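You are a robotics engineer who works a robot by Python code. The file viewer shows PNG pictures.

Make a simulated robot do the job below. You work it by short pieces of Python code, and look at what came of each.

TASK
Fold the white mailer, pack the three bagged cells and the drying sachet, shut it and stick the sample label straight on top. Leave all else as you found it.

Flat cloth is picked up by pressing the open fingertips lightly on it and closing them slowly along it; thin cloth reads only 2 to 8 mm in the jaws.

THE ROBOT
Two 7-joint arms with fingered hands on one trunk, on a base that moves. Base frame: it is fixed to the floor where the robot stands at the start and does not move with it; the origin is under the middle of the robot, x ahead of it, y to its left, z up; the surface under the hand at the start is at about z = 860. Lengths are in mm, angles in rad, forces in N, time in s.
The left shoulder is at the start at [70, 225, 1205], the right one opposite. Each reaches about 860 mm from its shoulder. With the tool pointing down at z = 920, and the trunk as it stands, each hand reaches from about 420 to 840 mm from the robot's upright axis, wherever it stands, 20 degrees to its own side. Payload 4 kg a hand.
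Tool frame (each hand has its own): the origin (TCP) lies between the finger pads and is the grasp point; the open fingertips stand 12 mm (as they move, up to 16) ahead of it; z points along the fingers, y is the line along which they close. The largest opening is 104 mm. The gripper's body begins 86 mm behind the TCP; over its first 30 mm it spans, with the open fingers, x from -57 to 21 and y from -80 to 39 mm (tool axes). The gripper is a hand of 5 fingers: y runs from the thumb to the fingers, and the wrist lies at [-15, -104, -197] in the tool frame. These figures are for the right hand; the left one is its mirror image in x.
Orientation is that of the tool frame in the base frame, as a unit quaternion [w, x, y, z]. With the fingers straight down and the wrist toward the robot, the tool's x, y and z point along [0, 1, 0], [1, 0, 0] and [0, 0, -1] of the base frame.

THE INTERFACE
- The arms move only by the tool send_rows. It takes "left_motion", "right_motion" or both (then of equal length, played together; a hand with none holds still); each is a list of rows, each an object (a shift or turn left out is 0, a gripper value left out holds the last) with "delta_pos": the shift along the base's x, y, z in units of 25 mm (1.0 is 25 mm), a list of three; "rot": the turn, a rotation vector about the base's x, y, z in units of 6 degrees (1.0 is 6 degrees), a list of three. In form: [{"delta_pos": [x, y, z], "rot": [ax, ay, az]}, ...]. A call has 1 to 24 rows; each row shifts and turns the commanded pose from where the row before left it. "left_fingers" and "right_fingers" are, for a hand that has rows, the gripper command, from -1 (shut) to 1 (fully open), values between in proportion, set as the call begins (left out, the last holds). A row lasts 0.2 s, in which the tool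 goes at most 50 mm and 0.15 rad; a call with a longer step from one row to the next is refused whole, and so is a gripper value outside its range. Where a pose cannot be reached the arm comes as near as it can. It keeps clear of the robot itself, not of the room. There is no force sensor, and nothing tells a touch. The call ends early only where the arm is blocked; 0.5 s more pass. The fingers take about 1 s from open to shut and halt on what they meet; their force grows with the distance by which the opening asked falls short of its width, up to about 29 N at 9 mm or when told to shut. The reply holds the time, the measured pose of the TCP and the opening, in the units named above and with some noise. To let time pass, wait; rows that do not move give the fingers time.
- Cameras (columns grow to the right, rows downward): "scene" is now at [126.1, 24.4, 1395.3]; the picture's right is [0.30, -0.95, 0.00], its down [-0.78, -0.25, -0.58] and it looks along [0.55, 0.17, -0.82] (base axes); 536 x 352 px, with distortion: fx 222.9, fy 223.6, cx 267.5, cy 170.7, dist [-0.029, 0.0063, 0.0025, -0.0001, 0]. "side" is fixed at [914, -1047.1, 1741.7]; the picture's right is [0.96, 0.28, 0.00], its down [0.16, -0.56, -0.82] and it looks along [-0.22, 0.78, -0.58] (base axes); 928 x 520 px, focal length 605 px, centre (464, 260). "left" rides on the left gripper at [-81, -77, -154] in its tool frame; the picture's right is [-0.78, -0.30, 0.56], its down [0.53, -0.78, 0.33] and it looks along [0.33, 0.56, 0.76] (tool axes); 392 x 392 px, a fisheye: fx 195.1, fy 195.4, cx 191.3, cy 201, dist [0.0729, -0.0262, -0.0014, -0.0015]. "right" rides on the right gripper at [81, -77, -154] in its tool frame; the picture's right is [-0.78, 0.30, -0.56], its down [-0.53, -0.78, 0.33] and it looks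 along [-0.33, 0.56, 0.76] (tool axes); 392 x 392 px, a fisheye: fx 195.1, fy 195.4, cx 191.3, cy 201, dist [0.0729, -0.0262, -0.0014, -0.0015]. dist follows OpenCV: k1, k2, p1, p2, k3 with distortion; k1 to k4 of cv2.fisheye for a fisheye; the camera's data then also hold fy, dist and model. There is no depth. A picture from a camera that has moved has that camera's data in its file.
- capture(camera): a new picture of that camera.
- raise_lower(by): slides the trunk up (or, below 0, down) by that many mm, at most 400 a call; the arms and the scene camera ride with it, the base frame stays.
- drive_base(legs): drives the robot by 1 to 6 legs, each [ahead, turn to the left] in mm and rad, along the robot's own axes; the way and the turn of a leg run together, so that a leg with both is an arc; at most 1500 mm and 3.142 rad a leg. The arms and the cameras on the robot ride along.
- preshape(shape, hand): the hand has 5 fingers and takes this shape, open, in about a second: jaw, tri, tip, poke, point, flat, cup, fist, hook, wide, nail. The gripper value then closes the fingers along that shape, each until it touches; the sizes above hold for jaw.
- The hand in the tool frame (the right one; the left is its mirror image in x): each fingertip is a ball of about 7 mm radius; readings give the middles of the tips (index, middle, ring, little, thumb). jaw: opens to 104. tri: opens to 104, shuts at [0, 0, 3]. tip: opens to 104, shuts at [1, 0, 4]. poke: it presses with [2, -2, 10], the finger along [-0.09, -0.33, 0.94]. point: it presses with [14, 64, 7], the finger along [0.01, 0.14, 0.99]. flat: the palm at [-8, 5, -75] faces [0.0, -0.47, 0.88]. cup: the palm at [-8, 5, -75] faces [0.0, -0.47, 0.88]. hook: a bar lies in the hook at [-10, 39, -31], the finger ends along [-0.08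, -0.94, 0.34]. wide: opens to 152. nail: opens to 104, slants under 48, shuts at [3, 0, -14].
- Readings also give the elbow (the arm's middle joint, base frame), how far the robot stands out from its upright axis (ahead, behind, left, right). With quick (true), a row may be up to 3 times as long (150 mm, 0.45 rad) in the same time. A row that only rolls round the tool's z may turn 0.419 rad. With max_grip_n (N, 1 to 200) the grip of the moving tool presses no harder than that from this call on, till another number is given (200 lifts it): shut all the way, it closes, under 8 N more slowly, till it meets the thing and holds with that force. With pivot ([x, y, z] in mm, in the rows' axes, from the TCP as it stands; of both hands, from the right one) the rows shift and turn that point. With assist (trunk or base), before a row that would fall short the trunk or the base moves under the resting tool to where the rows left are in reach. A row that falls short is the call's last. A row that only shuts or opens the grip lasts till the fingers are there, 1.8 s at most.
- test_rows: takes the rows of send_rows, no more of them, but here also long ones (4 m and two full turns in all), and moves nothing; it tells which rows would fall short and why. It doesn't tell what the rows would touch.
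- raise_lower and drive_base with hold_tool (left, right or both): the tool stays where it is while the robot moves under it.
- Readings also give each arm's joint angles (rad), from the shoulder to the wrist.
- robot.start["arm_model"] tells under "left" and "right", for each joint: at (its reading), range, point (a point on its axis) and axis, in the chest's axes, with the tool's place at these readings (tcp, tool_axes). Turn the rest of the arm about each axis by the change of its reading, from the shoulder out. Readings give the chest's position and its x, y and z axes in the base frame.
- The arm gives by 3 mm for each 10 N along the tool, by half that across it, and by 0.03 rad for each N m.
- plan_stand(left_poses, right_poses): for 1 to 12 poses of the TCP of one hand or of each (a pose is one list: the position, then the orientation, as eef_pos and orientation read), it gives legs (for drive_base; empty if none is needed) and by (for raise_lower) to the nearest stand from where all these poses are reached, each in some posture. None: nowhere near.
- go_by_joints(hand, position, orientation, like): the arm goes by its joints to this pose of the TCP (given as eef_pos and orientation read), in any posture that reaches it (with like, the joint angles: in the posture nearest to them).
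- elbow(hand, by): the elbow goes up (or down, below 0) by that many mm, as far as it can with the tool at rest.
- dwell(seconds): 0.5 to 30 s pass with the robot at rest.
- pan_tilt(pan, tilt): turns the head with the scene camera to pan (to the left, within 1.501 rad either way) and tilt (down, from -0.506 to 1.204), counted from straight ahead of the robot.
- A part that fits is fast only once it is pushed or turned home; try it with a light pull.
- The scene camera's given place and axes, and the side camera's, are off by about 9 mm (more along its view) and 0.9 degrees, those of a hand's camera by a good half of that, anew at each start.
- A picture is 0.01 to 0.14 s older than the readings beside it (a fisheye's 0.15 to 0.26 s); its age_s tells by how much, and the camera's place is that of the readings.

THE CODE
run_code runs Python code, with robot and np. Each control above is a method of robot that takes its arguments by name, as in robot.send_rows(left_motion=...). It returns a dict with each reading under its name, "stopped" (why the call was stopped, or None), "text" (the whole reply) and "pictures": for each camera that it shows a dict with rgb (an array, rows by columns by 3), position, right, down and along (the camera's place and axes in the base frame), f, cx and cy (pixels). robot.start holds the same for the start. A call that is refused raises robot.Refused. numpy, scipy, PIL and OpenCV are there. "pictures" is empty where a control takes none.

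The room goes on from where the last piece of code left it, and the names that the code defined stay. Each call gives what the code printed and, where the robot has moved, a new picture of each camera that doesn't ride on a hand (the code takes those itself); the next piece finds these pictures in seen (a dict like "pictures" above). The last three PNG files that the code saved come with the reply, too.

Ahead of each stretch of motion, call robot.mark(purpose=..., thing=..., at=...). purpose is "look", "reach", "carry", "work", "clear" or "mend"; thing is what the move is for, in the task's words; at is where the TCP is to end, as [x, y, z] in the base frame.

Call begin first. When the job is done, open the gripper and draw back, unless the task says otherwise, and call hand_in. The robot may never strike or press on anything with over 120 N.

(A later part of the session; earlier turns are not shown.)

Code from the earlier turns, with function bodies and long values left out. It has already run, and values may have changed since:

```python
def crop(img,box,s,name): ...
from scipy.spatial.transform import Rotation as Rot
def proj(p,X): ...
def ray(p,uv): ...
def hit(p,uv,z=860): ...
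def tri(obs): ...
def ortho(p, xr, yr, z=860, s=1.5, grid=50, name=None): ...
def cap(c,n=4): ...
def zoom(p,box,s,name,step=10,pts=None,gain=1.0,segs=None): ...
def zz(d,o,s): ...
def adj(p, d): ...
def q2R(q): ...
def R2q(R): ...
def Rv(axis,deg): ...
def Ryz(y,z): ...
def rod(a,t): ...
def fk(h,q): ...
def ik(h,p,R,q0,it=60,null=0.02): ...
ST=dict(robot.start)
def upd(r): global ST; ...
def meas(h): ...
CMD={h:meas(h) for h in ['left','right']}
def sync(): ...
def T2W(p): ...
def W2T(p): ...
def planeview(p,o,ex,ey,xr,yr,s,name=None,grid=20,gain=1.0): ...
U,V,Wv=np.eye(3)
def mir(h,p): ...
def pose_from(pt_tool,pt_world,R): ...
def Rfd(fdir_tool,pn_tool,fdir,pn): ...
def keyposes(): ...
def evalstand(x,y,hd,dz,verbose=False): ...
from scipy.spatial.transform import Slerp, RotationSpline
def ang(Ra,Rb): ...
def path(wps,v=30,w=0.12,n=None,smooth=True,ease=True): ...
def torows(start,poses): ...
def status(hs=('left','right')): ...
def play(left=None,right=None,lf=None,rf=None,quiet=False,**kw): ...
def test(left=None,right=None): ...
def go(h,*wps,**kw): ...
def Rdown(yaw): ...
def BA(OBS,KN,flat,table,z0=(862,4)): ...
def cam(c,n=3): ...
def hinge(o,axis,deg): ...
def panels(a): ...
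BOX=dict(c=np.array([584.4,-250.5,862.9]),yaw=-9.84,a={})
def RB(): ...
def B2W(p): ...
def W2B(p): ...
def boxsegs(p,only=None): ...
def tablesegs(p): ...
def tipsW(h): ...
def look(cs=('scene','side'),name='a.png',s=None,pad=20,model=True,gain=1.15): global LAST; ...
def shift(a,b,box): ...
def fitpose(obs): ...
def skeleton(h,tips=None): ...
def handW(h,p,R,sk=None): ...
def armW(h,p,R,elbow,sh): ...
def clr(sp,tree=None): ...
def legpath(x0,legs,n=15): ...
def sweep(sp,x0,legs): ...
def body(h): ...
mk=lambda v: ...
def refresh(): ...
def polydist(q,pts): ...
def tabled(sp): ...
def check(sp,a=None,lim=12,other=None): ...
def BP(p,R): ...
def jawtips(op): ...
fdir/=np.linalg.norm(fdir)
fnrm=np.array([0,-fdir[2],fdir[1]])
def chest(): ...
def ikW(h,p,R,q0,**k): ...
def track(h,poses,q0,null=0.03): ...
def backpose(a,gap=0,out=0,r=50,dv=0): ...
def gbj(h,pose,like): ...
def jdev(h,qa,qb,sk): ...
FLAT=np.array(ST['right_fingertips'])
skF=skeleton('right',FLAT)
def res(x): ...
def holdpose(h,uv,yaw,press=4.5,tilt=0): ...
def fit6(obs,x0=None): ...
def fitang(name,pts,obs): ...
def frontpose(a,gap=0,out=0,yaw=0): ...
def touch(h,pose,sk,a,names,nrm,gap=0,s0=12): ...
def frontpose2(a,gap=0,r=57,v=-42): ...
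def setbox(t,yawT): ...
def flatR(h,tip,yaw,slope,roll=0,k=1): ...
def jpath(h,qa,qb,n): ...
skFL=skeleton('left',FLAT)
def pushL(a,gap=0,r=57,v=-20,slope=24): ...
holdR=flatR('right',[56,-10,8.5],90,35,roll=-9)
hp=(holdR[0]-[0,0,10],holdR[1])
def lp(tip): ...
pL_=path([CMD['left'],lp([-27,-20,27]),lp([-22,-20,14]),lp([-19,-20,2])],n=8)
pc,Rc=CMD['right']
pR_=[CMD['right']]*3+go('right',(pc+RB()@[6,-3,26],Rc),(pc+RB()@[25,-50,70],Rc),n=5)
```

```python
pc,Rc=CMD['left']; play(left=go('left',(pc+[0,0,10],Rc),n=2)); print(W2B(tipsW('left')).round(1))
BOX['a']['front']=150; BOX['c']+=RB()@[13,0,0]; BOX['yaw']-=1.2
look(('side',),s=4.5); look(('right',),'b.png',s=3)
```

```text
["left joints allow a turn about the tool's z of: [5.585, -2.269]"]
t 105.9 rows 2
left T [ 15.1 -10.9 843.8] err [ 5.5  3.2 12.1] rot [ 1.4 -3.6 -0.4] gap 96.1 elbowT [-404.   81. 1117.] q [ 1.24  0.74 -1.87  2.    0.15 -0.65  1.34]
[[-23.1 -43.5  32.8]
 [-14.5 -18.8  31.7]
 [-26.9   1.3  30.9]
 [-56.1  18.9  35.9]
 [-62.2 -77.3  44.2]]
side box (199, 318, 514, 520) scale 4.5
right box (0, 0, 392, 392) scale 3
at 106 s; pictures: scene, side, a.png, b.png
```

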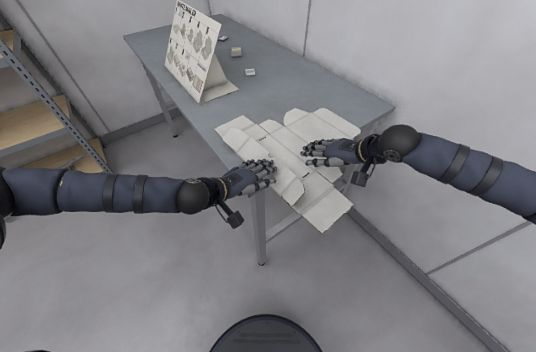

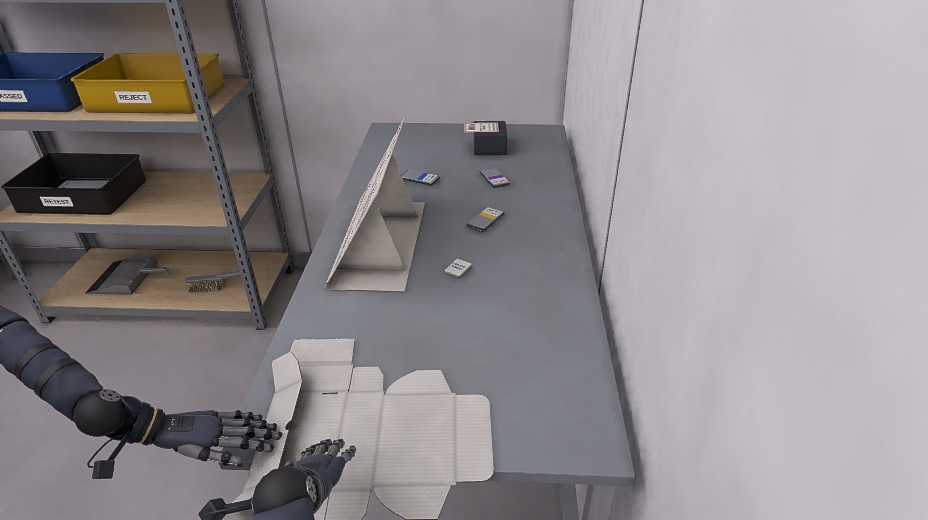

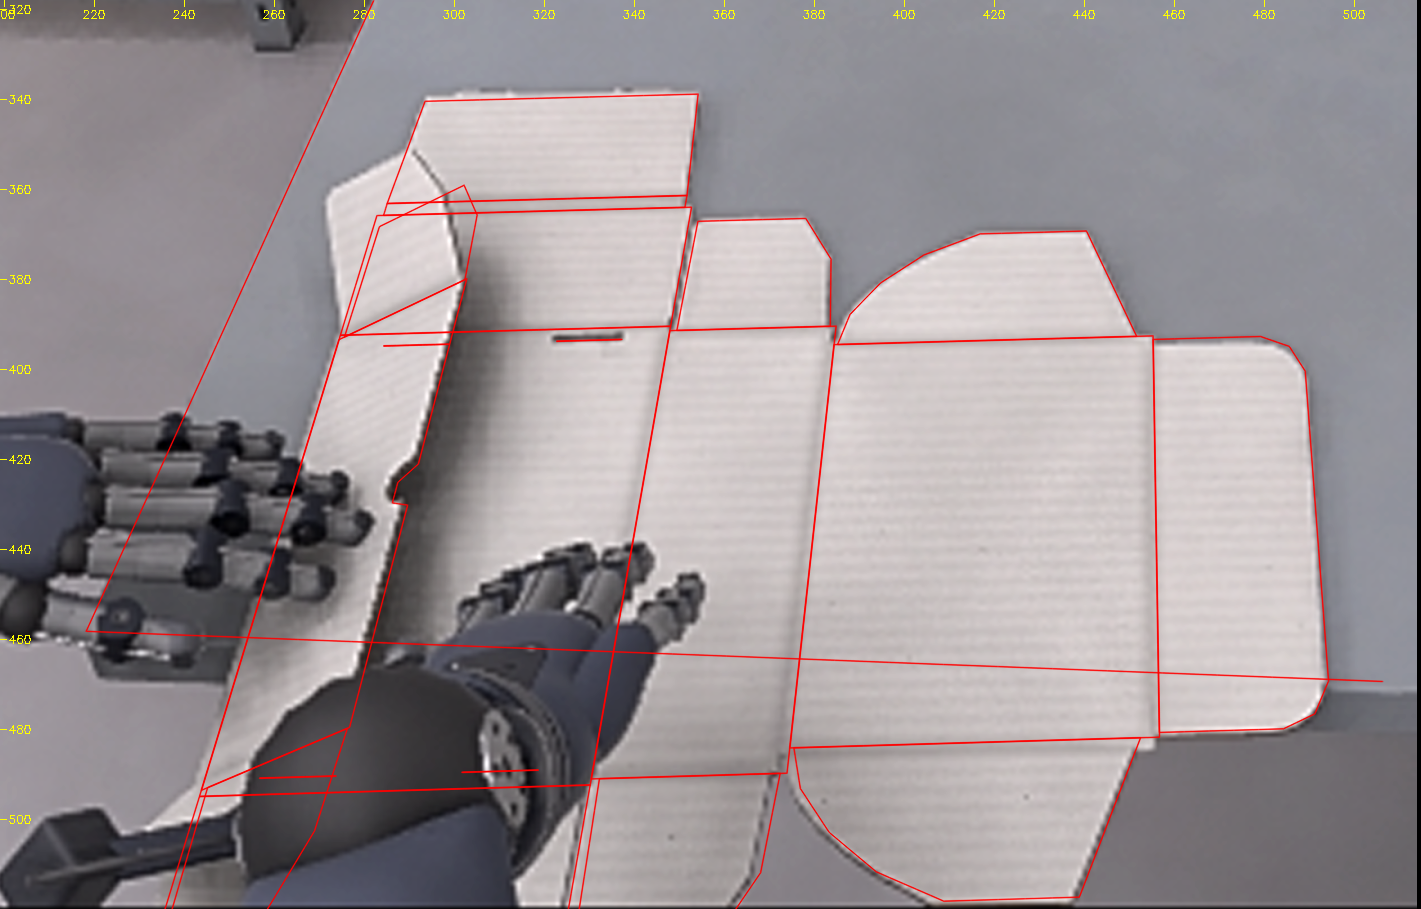

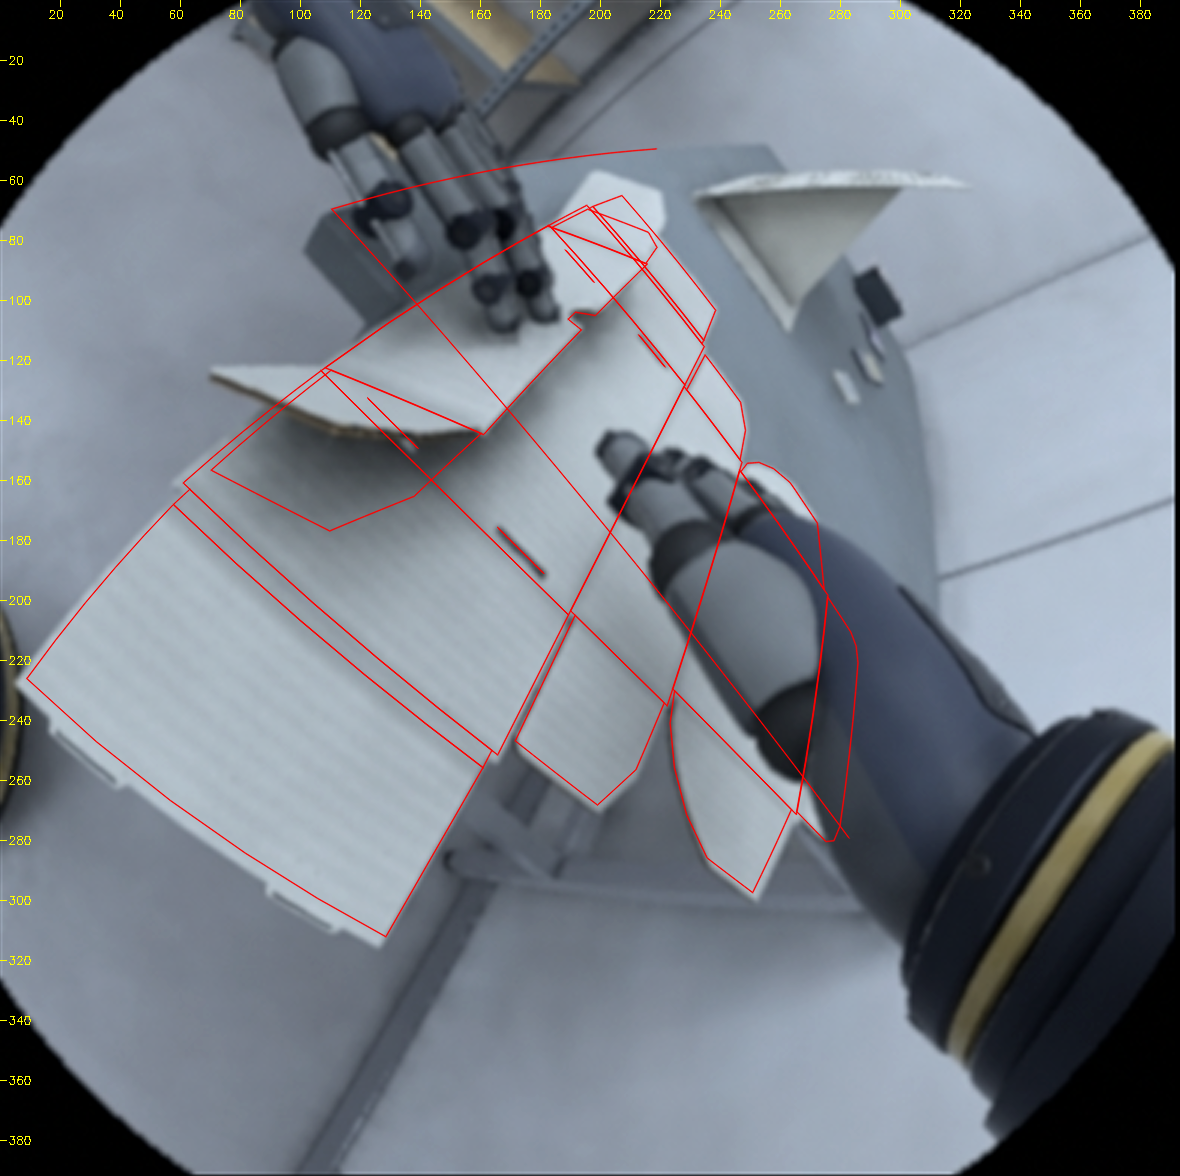

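```python
BOX['a'].update(eFL=-25,eFR=-25)
spL=handW('left',*meas('left'),skeleton('left'))
def backpose(a,gap=0,r=50,v=-75,lead=13,lag=0):
    Ma=Rv(-V,a+1e-9); R=Rv(-V,a+lag+1e-9)@Rv(U,lead)@Rfd(fdir,fnrm,V,Wv); nrm=Ma@-Wv
    pt=np.array([71,0,0])+Ma@[r,v,-8.5]
    return touch('right',BP(pt-R@FLAT[1],R),skF,dict(back=a),['back'],nrm,gap,s0=6)
AA=[0,20,40,60,90,120,147]; VV=[-74,-72,-62,-50,-42,-38,-35]; LG=[8,6,2,-2,-8,-12,-15]; RR_=[48,48,50,54,57,57,57]
def bp(a,gap=0): return backpose(a,gap,r=np.interp(a,AA,RR_),v=np.interp(a,AA,VV),lag=np.interp(a,AA,LG),lead=np.interp(a,[0,60,147],[12,16,20]))
for a in AA:
    ps=bp(a); print(a,check(handW('right',*ps,skF),dict(back=a),lim=8,other=spL),check(spL,dict(back=a),lim=15)[2:])
b0=bp(0,gap=6); pre=(b0[0]+RB()@[8,-118,-4],b0[1]); pc,Rc=CMD['right']
def tippose(tip,R,T_=None,k=1): return B2W(tip)-R@(FLAT if T_ is None else T_)[k],R
Rhs=RB()@Rv(U,-10)@Rv(-V,90)@Rfd(fdir,fnrm,V,Wv)
wps=[tippose([110,-150,95],Rhs),tippose([132,-195,25],Slerp([0,1],Rot.from_matrix([Rhs,b0[1]]))(0.75).as_matrix()),pre]
pR_=go('right',*wps,v=35,w=0.135)
print([check(handW('right',*b,skF),lim=12) for b in pR_])
t=track('right',pR_+[bp(a) for a in range(0,148,7)],ST['right_joint angles'],null=0.05); print([round(x[1]) for x in t]); print(t[len(pR_)-1][0].round(2),t[len(pR_)][0].round(2),t[-1][0].round(2))
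r=test(right=pR_+[bp(a) for a in AA])
```

```text
0 ['base:lit 7.6', 'back:idx 0.0', 'lid:idx -0.0', 'eBR:idx 4.5', 'dR:thumb -1.4', 'oR:lit 7.8'] []
20 ['base:lit 6.0', 'back:idx 0.0', 'lid:idx -0.0', 'eBR:lit 5.1', 'dR:thumb 0.6', 'oR:lit 6.7'] []
40 ['base:lit 3.3', 'back:mid -0.0', 'lid:idx -0.1', 'eBR:lit 5.5', 'dR:thumb 3.6'] []
60 ['base:lit 5.6', 'back:lit 0.0', 'lid:idx 3.2'] []
90 ['back:lit -0.0'] []
120 ['back:lit 0.0'] []
147 ['base:lit 6.8', 'back:lit -0.0'] []
[[], [], [], [], [], [], [], [], [], [], [], [], [], [], [], [], [], [], [], [], [], [], [], [], [], []]
[0, 0, 0, 0, 0, 0, 0, 0, 0, 0, 0, 0, 0, 0, 0, 0, 0, 0, 0, 0, 0, 0, 0, 0, 0, 0, 0, 0, 0, 0, 0, 0, 0, 0, 0, 0, 0, 0, 0, 0, 0, 0, 0, 0, 0, 0, 0, 0]
[-0.01  0.32  0.15  1.14  2.57 -1.36  0.84] [ 0.2   0.17  0.07  1.02  2.44 -1.24  0.8 ] [ 0.27  0.39 -0.19  1.64  1.43 -1.2  -0.14]
every row is in reach
right fingertips at the last pose, as now bent (base frame): [[464.0, -507.0, 925.0], [473.0, -493.0, 907.0], [491.0, -496.0, 892.0], [515.0, -517.0, 876.0], [466.0, -553.0, 954.0]]
at 106 s; pictures: scene, side
```

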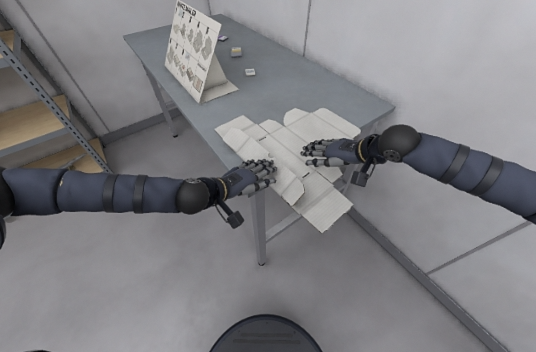

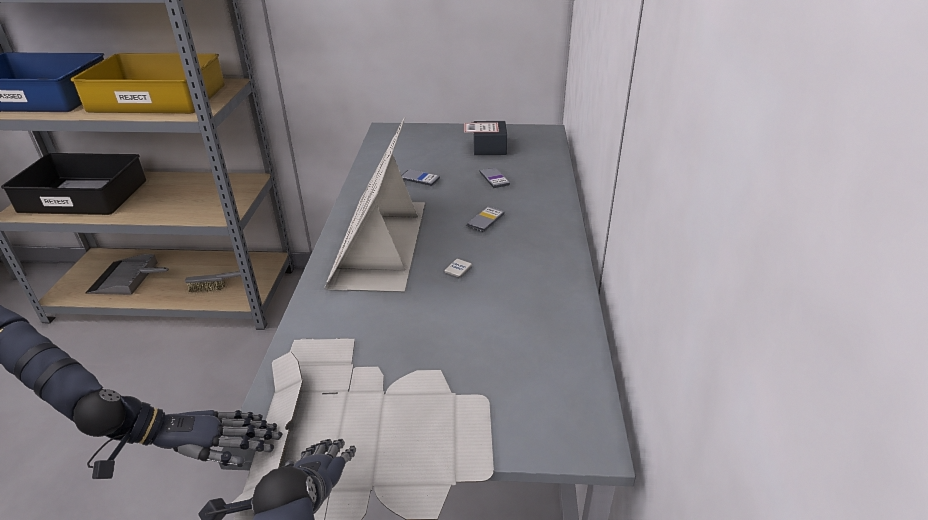

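```python
LG=[4,4,4,4,3,2,0]; RR_=[50,51,53,56,58,58,58]
def bp(a,gap=0): return backpose(a,gap,r=np.interp(a,AA,RR_),v=np.interp(a,AA,VV),lag=np.interp(a,AA,LG),lead=np.interp(a,[0,60,147],[13,16,20]))
for a in AA:
    ps=bp(a); print(a,check(handW('right',*ps,skF),dict(back=a),lim=8,other=spL))
b0=bp(0,gap=5); pre=(b0[0]+RB()@[8,-118,-5],b0[1])
wps=[tippose([110,-150,95],Rhs),tippose([134,-195,25],Slerp([0,1],Rot.from_matrix([Rhs,b0[1]]))(0.75).as_matrix()),pre,(b0[0]+RB()@[2,-10,-2],b0[1])]
pR_=go('right',*wps,v=35,w=0.135)
print([check(handW('right',*b,skF),lim=5) for b in pR_])
robot.mark(purpose='reach',thing='white mailer back wall',at=[float(x) for x in b0[0].round()])
play(right=pR_); print(W2B(tipsW('right')).round(1)); status(['left'])
look(('right','scene'))
```

```text
0 ['base:lit 4.4', 'back:idx 0.0', 'lid:idx -0.3', 'eBR:lit 2.2', 'dR:thumb 1.1', 'oR:lit 4.7']
20 ['base:lit 5.0', 'back:idx 0.0', 'lid:idx -0.7', 'eBR:lit 2.5', 'dR:thumb 1.5', 'oR:lit 5.8']
40 ['base:lit 6.5', 'back:mid -0.0', 'lid:idx -0.8', 'eBR:lit 7.1', 'dR:thumb 2.1']
60 ['back:mid -0.0', 'lid:idx -0.7', 'dR:thumb 3.1']
90 ['back:mid -0.0', 'lid:idx 0.0', 'dR:thumb 5.4']
120 ['back:mid -0.0', 'lid:idx 0.7']
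147 ['back:mid 0.0', 'lid:idx 1.7']
[[], [], [], [], [], [], [], [], [], [], [], [], [], [], [], [], [], [], [], [], [], [], [], [], [], [], [], [], []]
["right joints allow a turn about the tool's z of: [0.698, -0.873]"]
t 113.8 rows 29
right T [ 274.6 -114.5  905.7] err [-0.4  0.4 -0.5] rot [ 0.4 -0.1 -0.1] gap 0.1 elbowT [  78. -479.  892.] q [ 0.19  0.19  0.05  1.    2.52 -1.25  0.82]
[[ 146.2  -92.8  -14.5]
 [ 124.4  -82.4  -14.3]
 [ 102.5  -91.5  -18.9]
 [  78.8 -117.9  -18.4]
 [ 175.3 -139.   -17.4]]
left T [ 14.  -11.3 842.4] err [ 4.4  2.8 10.7] rot [ 1.3 -3.2 -0.2] gap 0.0 elbowT [-407.   82. 1117.] q [ 1.24  0.74 -1.87  2.    0.16 -0.65  1.34]
right box (0, 0, 392, 392) scale 2.041
scene box (192, 87, 381, 251) scale 4.878
at 114 s; pictures: scene, side, a.png
```

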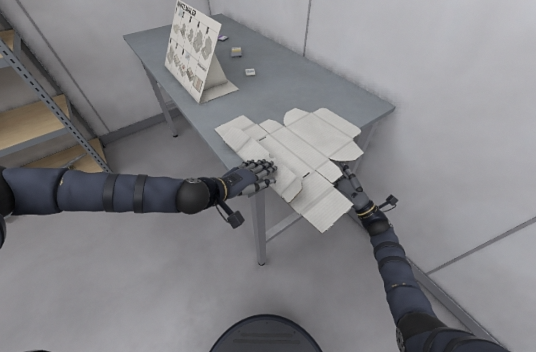

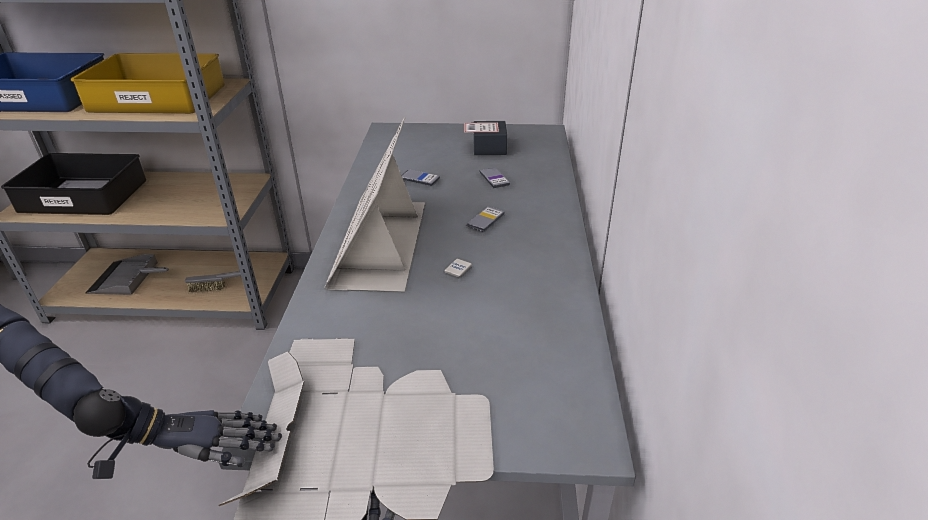

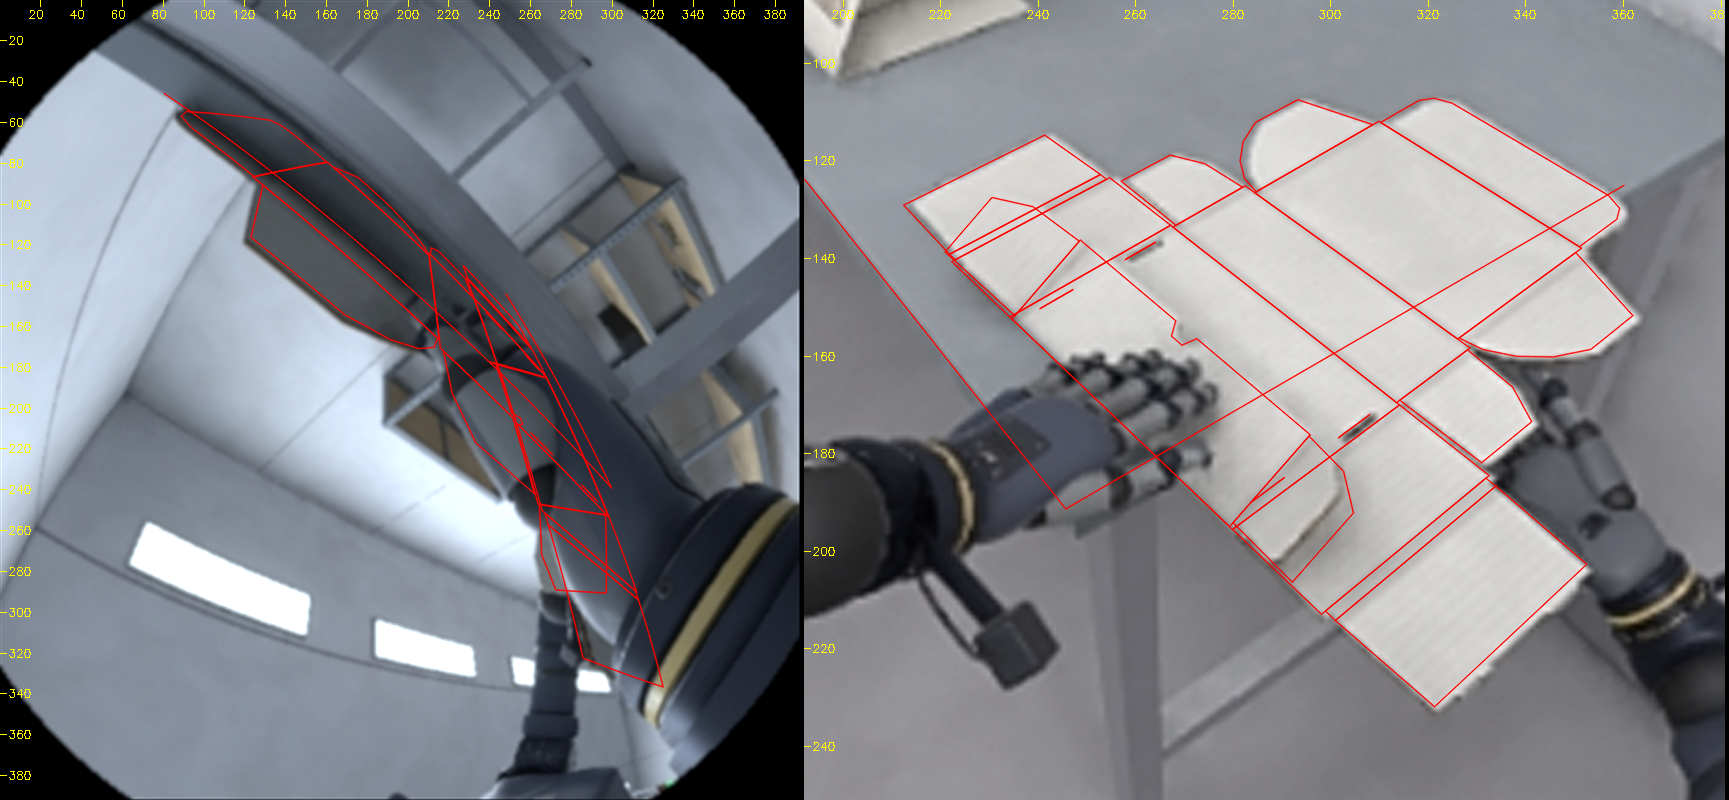

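```python
robot.mark(purpose='work',thing='white mailer back wall',at=[float(x) for x in bp(147)[0].round()])
play(right=path([CMD['right']]+[bp(a) for a in np.linspace(0,100,21)],v=20,w=0.12)); print(W2B(tipsW('right')).round(1)); status(['left'])
BOX['a'].update(back=92,eFL=-45,eFR=-45)
look(('scene','side')); look(('left',),'b.png',s=2.5)
```

```text
["right joints allow a turn about the tool's z of: [2.618, -1.222]"]
t 117.5 rows 16
right T [158.3 -84.3 920.7] err [0.9 1.3 1.1] rot [-0.  -0.2 -0.4] gap 0.1 elbowT [ 146. -491.  923.] q [ 0.32  0.4  -0.14  1.4   1.82 -1.26 -0.03]
[[ 63.9 -50.   82.6]
 [ 71.6 -38.4  60.1]
 [ 76.9 -48.2  40.1]
 [ 81.9 -74.8  17.1]
 [ 67.7 -94.9 112.8]]
left T [ 14.5 -11.4 842. ] err [ 4.9  2.7 10.3] rot [ 1.  -3.   0.2] gap 0.0 elbowT [-407.   80. 1119.] q [ 1.24  0.74 -1.87  2.    0.17 -0.66  1.34]
scene box (192, 39, 372, 251) scale 3.774
side box (196, 269, 374, 520) scale 3.187
left box (0, 0, 392, 392) scale 2.5
at 118 s; pictures: scene, side, a.png, b.png
```

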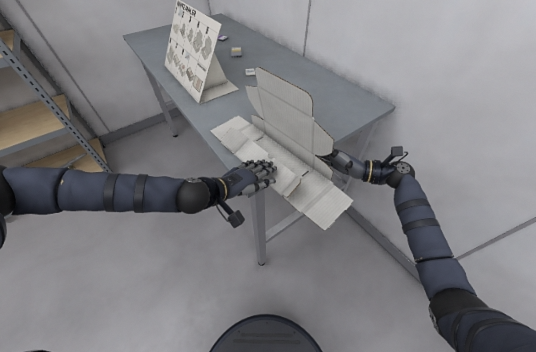

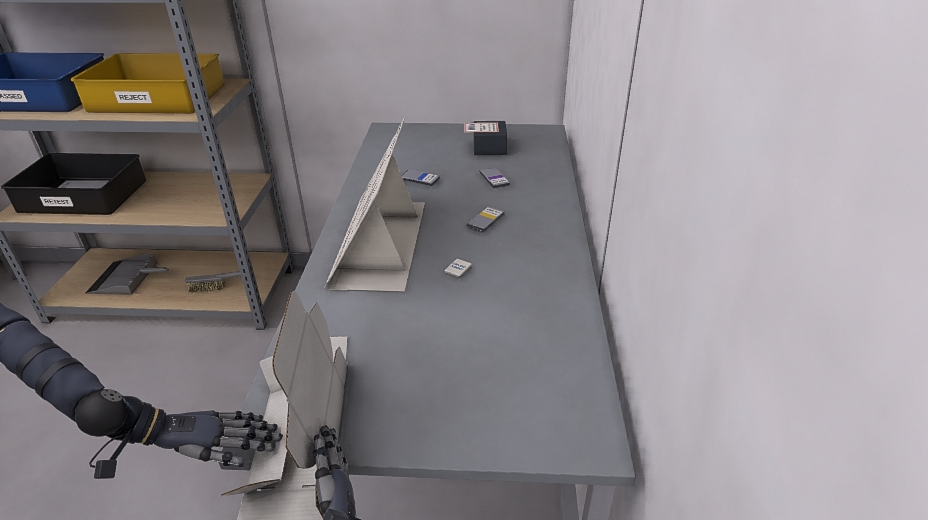

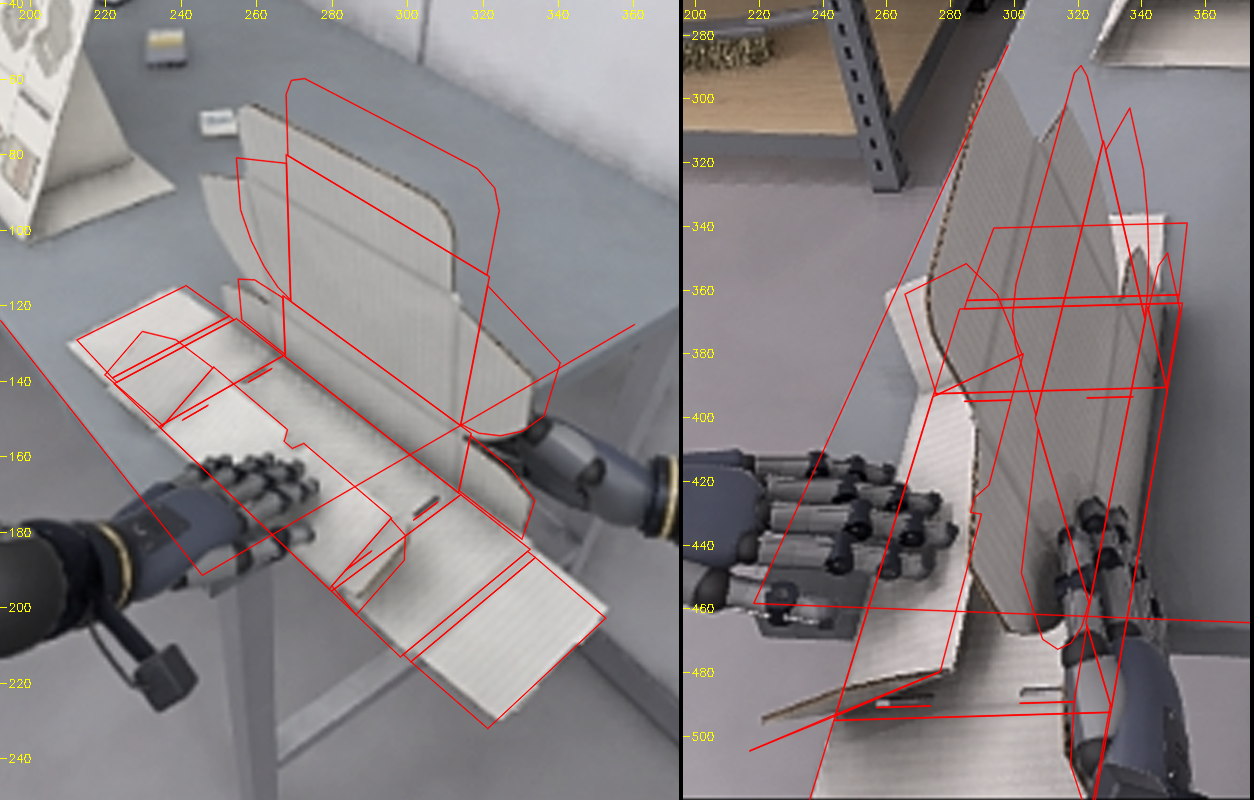

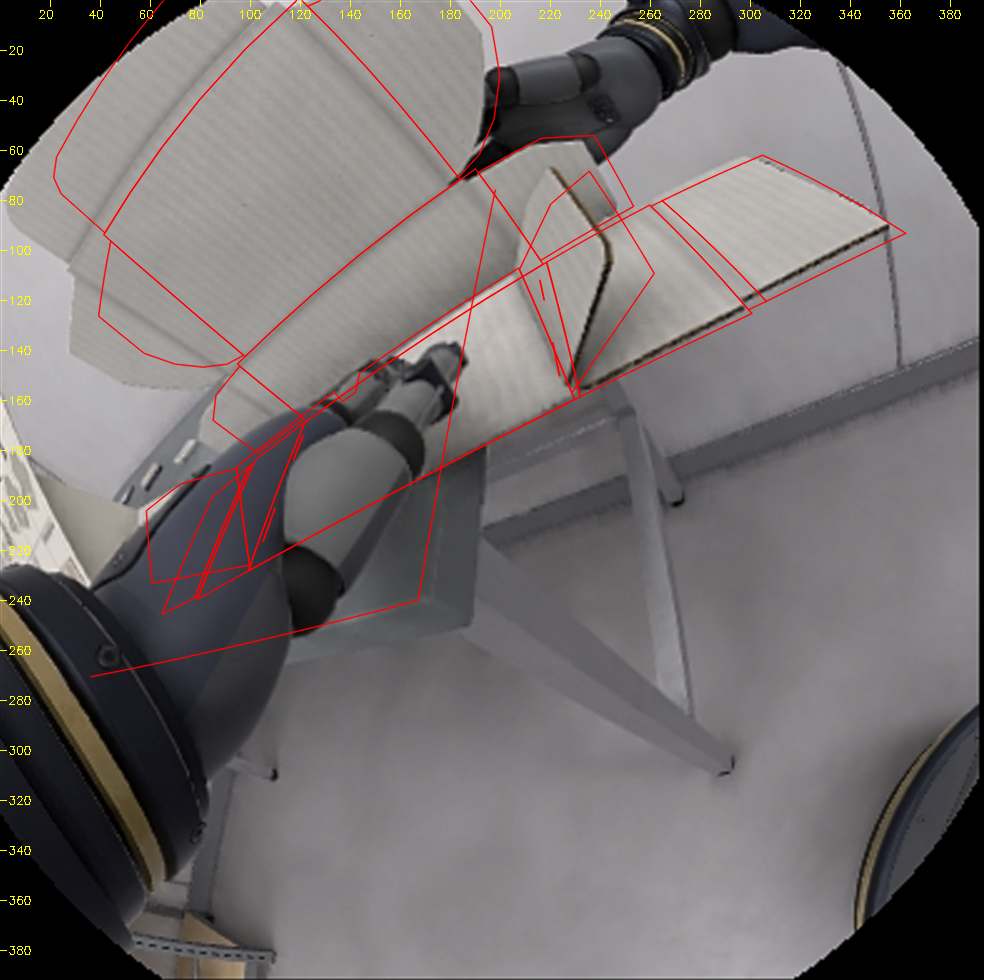

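```python
import inspect
print(BOX)
status()
```

```text
{'c': array([ 433.69 , -468.849,  861.5  ]), 'yaw': np.float64(17.06826891554295), 'a': {'front': 150, 'eFL': -45, 'eFR': -45, 'back': 92}}
left T [ 14.5 -11.4 842. ] err [ 4.9  2.7 10.3] rot [ 1.  -3.   0.2] gap 0.0 elbowT [-407.   80. 1119.] q [ 1.24  0.74 -1.87  2.    0.17 -0.66  1.34]
right T [158.3 -84.3 920.7] err [0.9 1.3 1.1] rot [-0.  -0.2 -0.4] gap 0.1 elbowT [ 146. -491.  923.] q [ 0.32  0.4  -0.14  1.4   1.82 -1.26 -0.03]
at 118 s; pictures: none, as the robot has not moved
```

```python
BOX['a'].update(back=100)
look(('scene','side'),'a.png')
look(('left','right'),'b.png',s=2)
```

```text
scene box (192, 45, 372, 251) scale 3.883
side box (196, 271, 374, 520) scale 3.213
left box (0, 0, 392, 392) scale 2
right box (0, 0, 392, 392) scale 2
at 118 s; pictures: a.png, b.png
```

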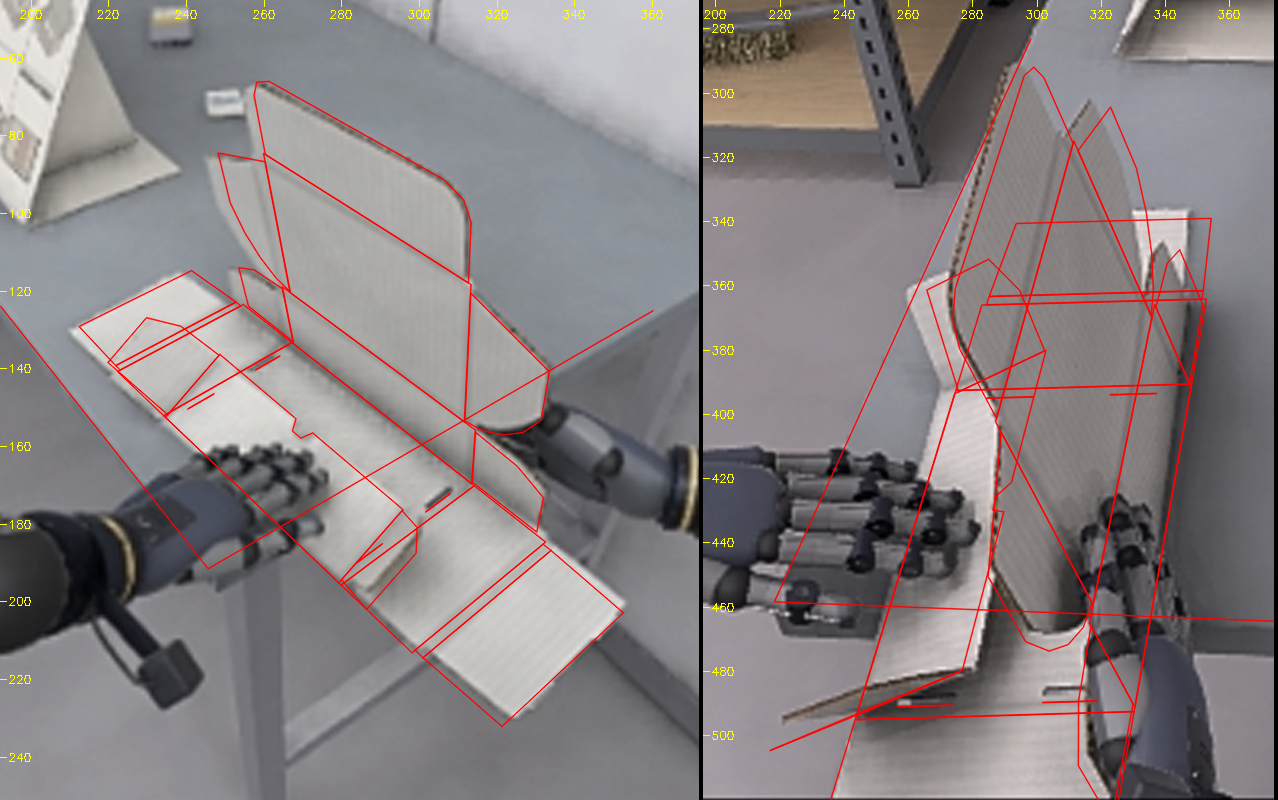

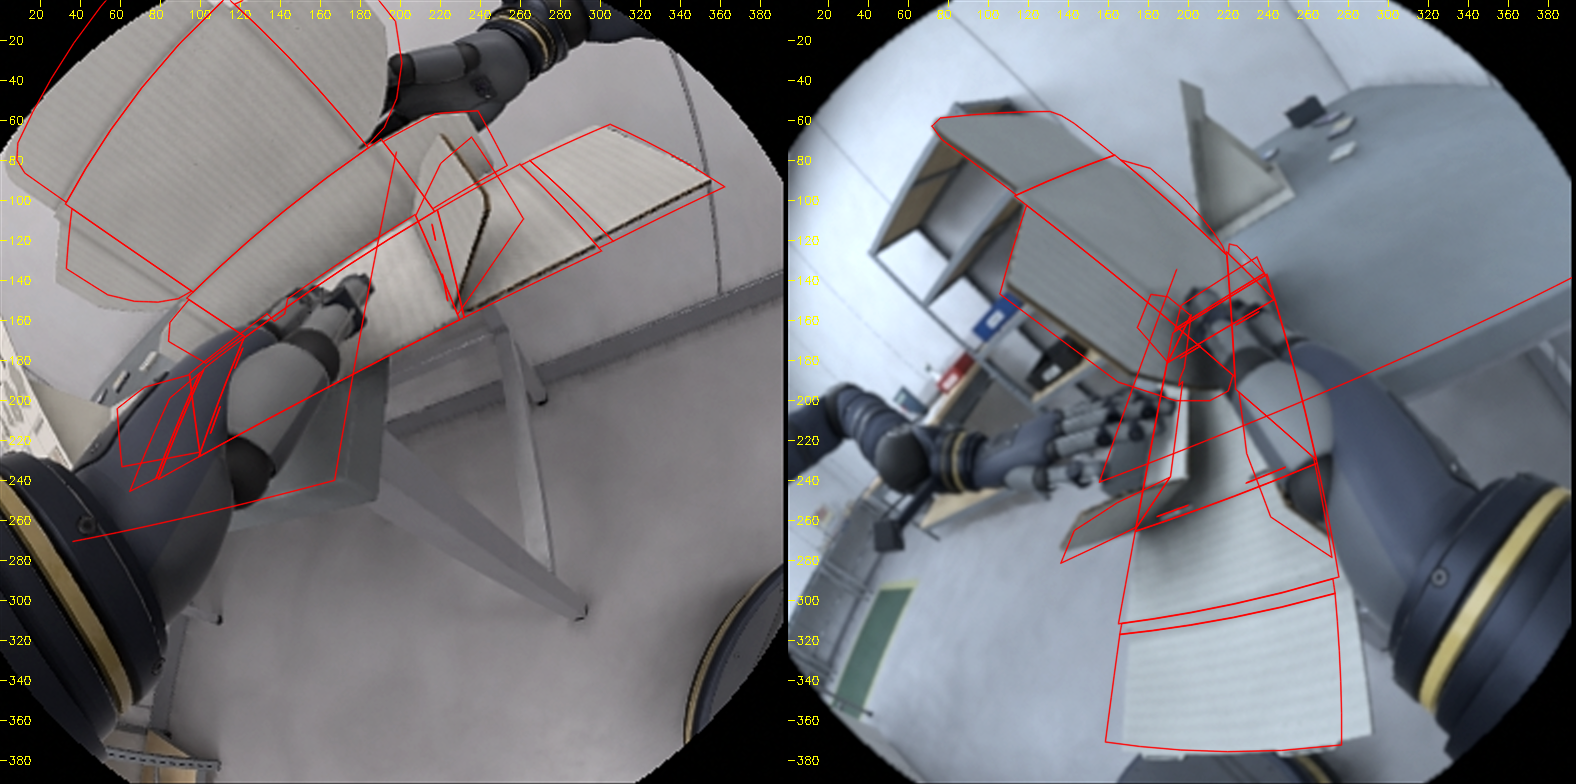

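```python
oth=handW('left',*meas('left'),skFL)
for a in (110,120,130,140,146):
    p,R=bp(a); print(a,W2B(p).round(), check(handW('right',p,R,skF),dict(back=a),other=oth))
robot.mark(purpose='work',thing='back wall of the mailer',at=list(map(float,bp(143)[0])))
play(right=path([CMD['right']]+[bp(a) for a in np.linspace(107,143,6)],v=16,w=0.10))
status()
BOX['a'].update(back=143)
look(('scene','side'),'a.png')
look(('left','right'),'b.png',s=2)
```

```text
110 [   7. -134.   48.] ['base:lit 10.8', 'back:mid -0.0', 'lid:idx 0.4', 'dR:thumb 7.2']
120 [  -0. -133.   37.] ['base:lit 10.8', 'back:mid -0.0', 'lid:idx 0.7', 'dR:thumb 8.3']
130 [  -5. -132.   25.] ['base:lit 10.6', 'back:mid 0.0', 'lid:idx 1.1', 'dR:thumb 9.7']
140 [  -8. -131.   13.] ['base:lit 9.9', 'back:mid 0.0', 'lid:idx 1.4', 'dR:thumb 11.1']
146 [  -9. -131.    5.] ['base:lit 9.2', 'back:mid -0.0', 'lid:idx 1.7', 'dR:thumb 11.8']
["right joints allow a turn about the tool's z of: [2.967, -2.793]"]
t 120.0 rows 9
right T [134.9 -83.7 871.7] err [1.9 0.3 1.5] rot [ 1.   0.1 -0.4] gap 0.1 elbowT [ 159. -524.  931.] q [ 0.26  0.5  -0.3   1.72  1.36 -1.05 -0.16]
left T [ 14.4 -10.1 842.2] err [ 4.8  4.  10.5] rot [ 0.9 -2.6  0.2] gap 0.0 elbowT [-408.   81. 1119.] q [ 1.25  0.74 -1.87  1.99  0.18 -0.66  1.34]
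right T [134.9 -83.7 871.7] err [1.9 0.3 1.5] rot [ 1.   0.1 -0.4] gap 0.1 elbowT [ 159. -524.  931.] q [ 0.26  0.5  -0.3   1.72  1.36 -1.05 -0.16]
scene box (188, 94, 372, 251) scale 5.096
side box (156, 313, 374, 520) scale 3.865
left box (0, 0, 392, 392) scale 2
right box (0, 0, 392, 392) scale 2
at 120 s; pictures: scene, side, a.png, b.png
```

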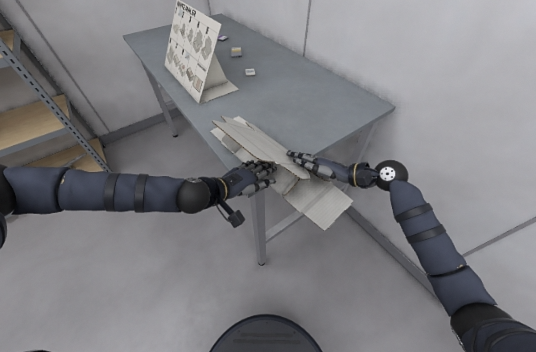

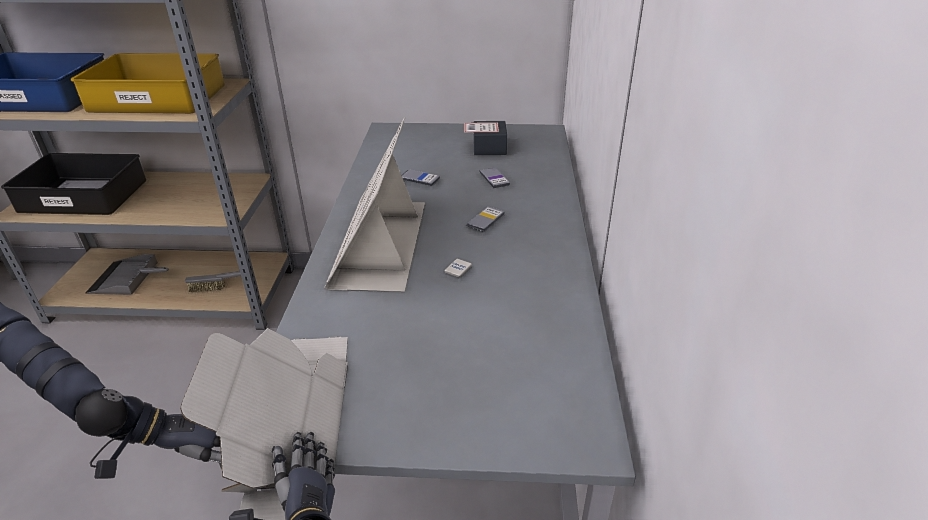

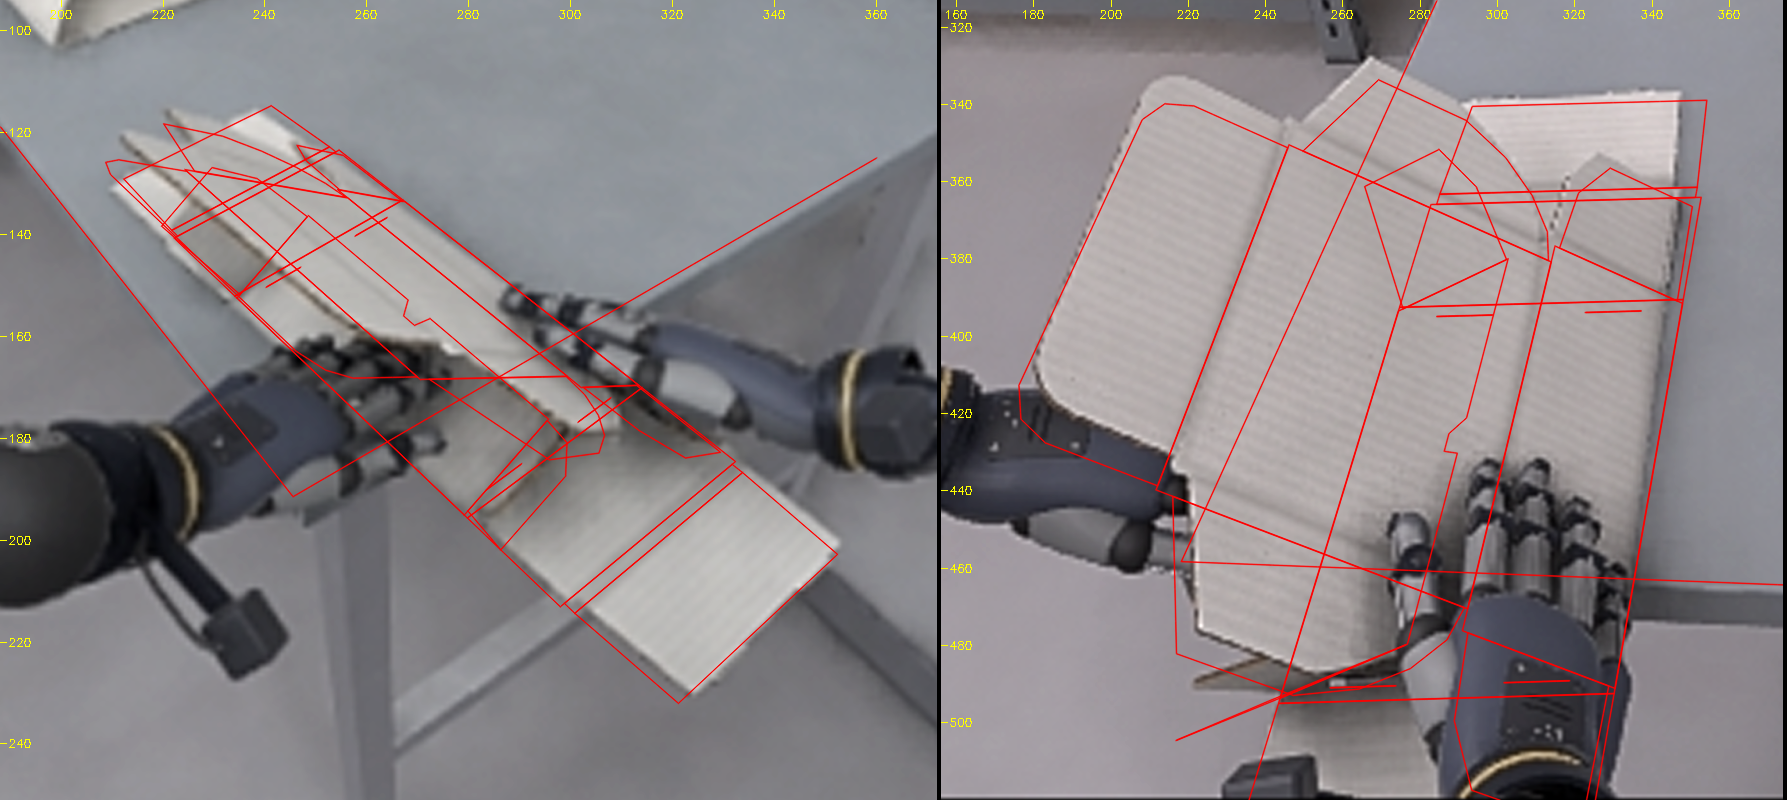

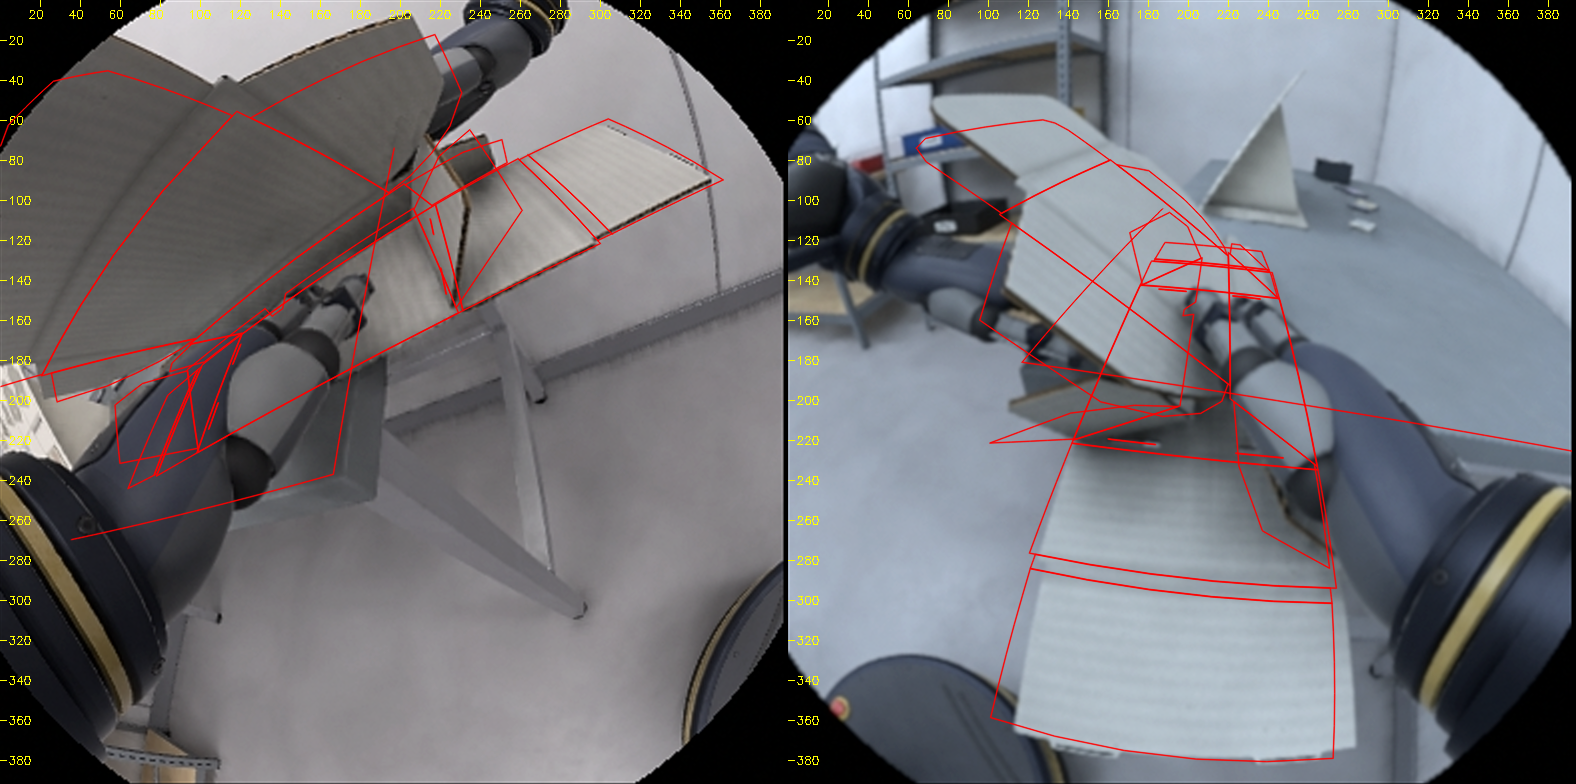

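```python
robot.mark(purpose='work',thing='back wall of the mailer',at=list(map(float,bp(152)[0])))
print(check(handW('right',*bp(152),skF),dict(back=148),other=oth))
play(right=path([CMD['right'],bp(148),bp(152)],v=10,w=0.08))
BOX['a'].update(back=148)
look(('side','right'),'a.png',s=2.5)
```

```text
['base:lit 8.4', 'front:idx 10.2', 'back:mid -4.1', 'lid:idx -4.0', 'dR:thumb 4.4', 'OTHER:idx-idx 28']
["right joints allow a turn about the tool's z of: [1.745, -2.793]"]
t 121.0 rows 2
right T [136.3 -82.3 862.3] err [3.8 1.4 4.2] rot [ 1.5  0.2 -1. ] gap 0.1 elbowT [ 156. -527.  931.] q [ 0.24  0.51 -0.34  1.79  1.22 -0.99 -0.16]
side box (150, 318, 374, 520) scale 2.5
right box (0, 0, 392, 392) scale 2.5
at 122 s; pictures: scene, side, a.png
```

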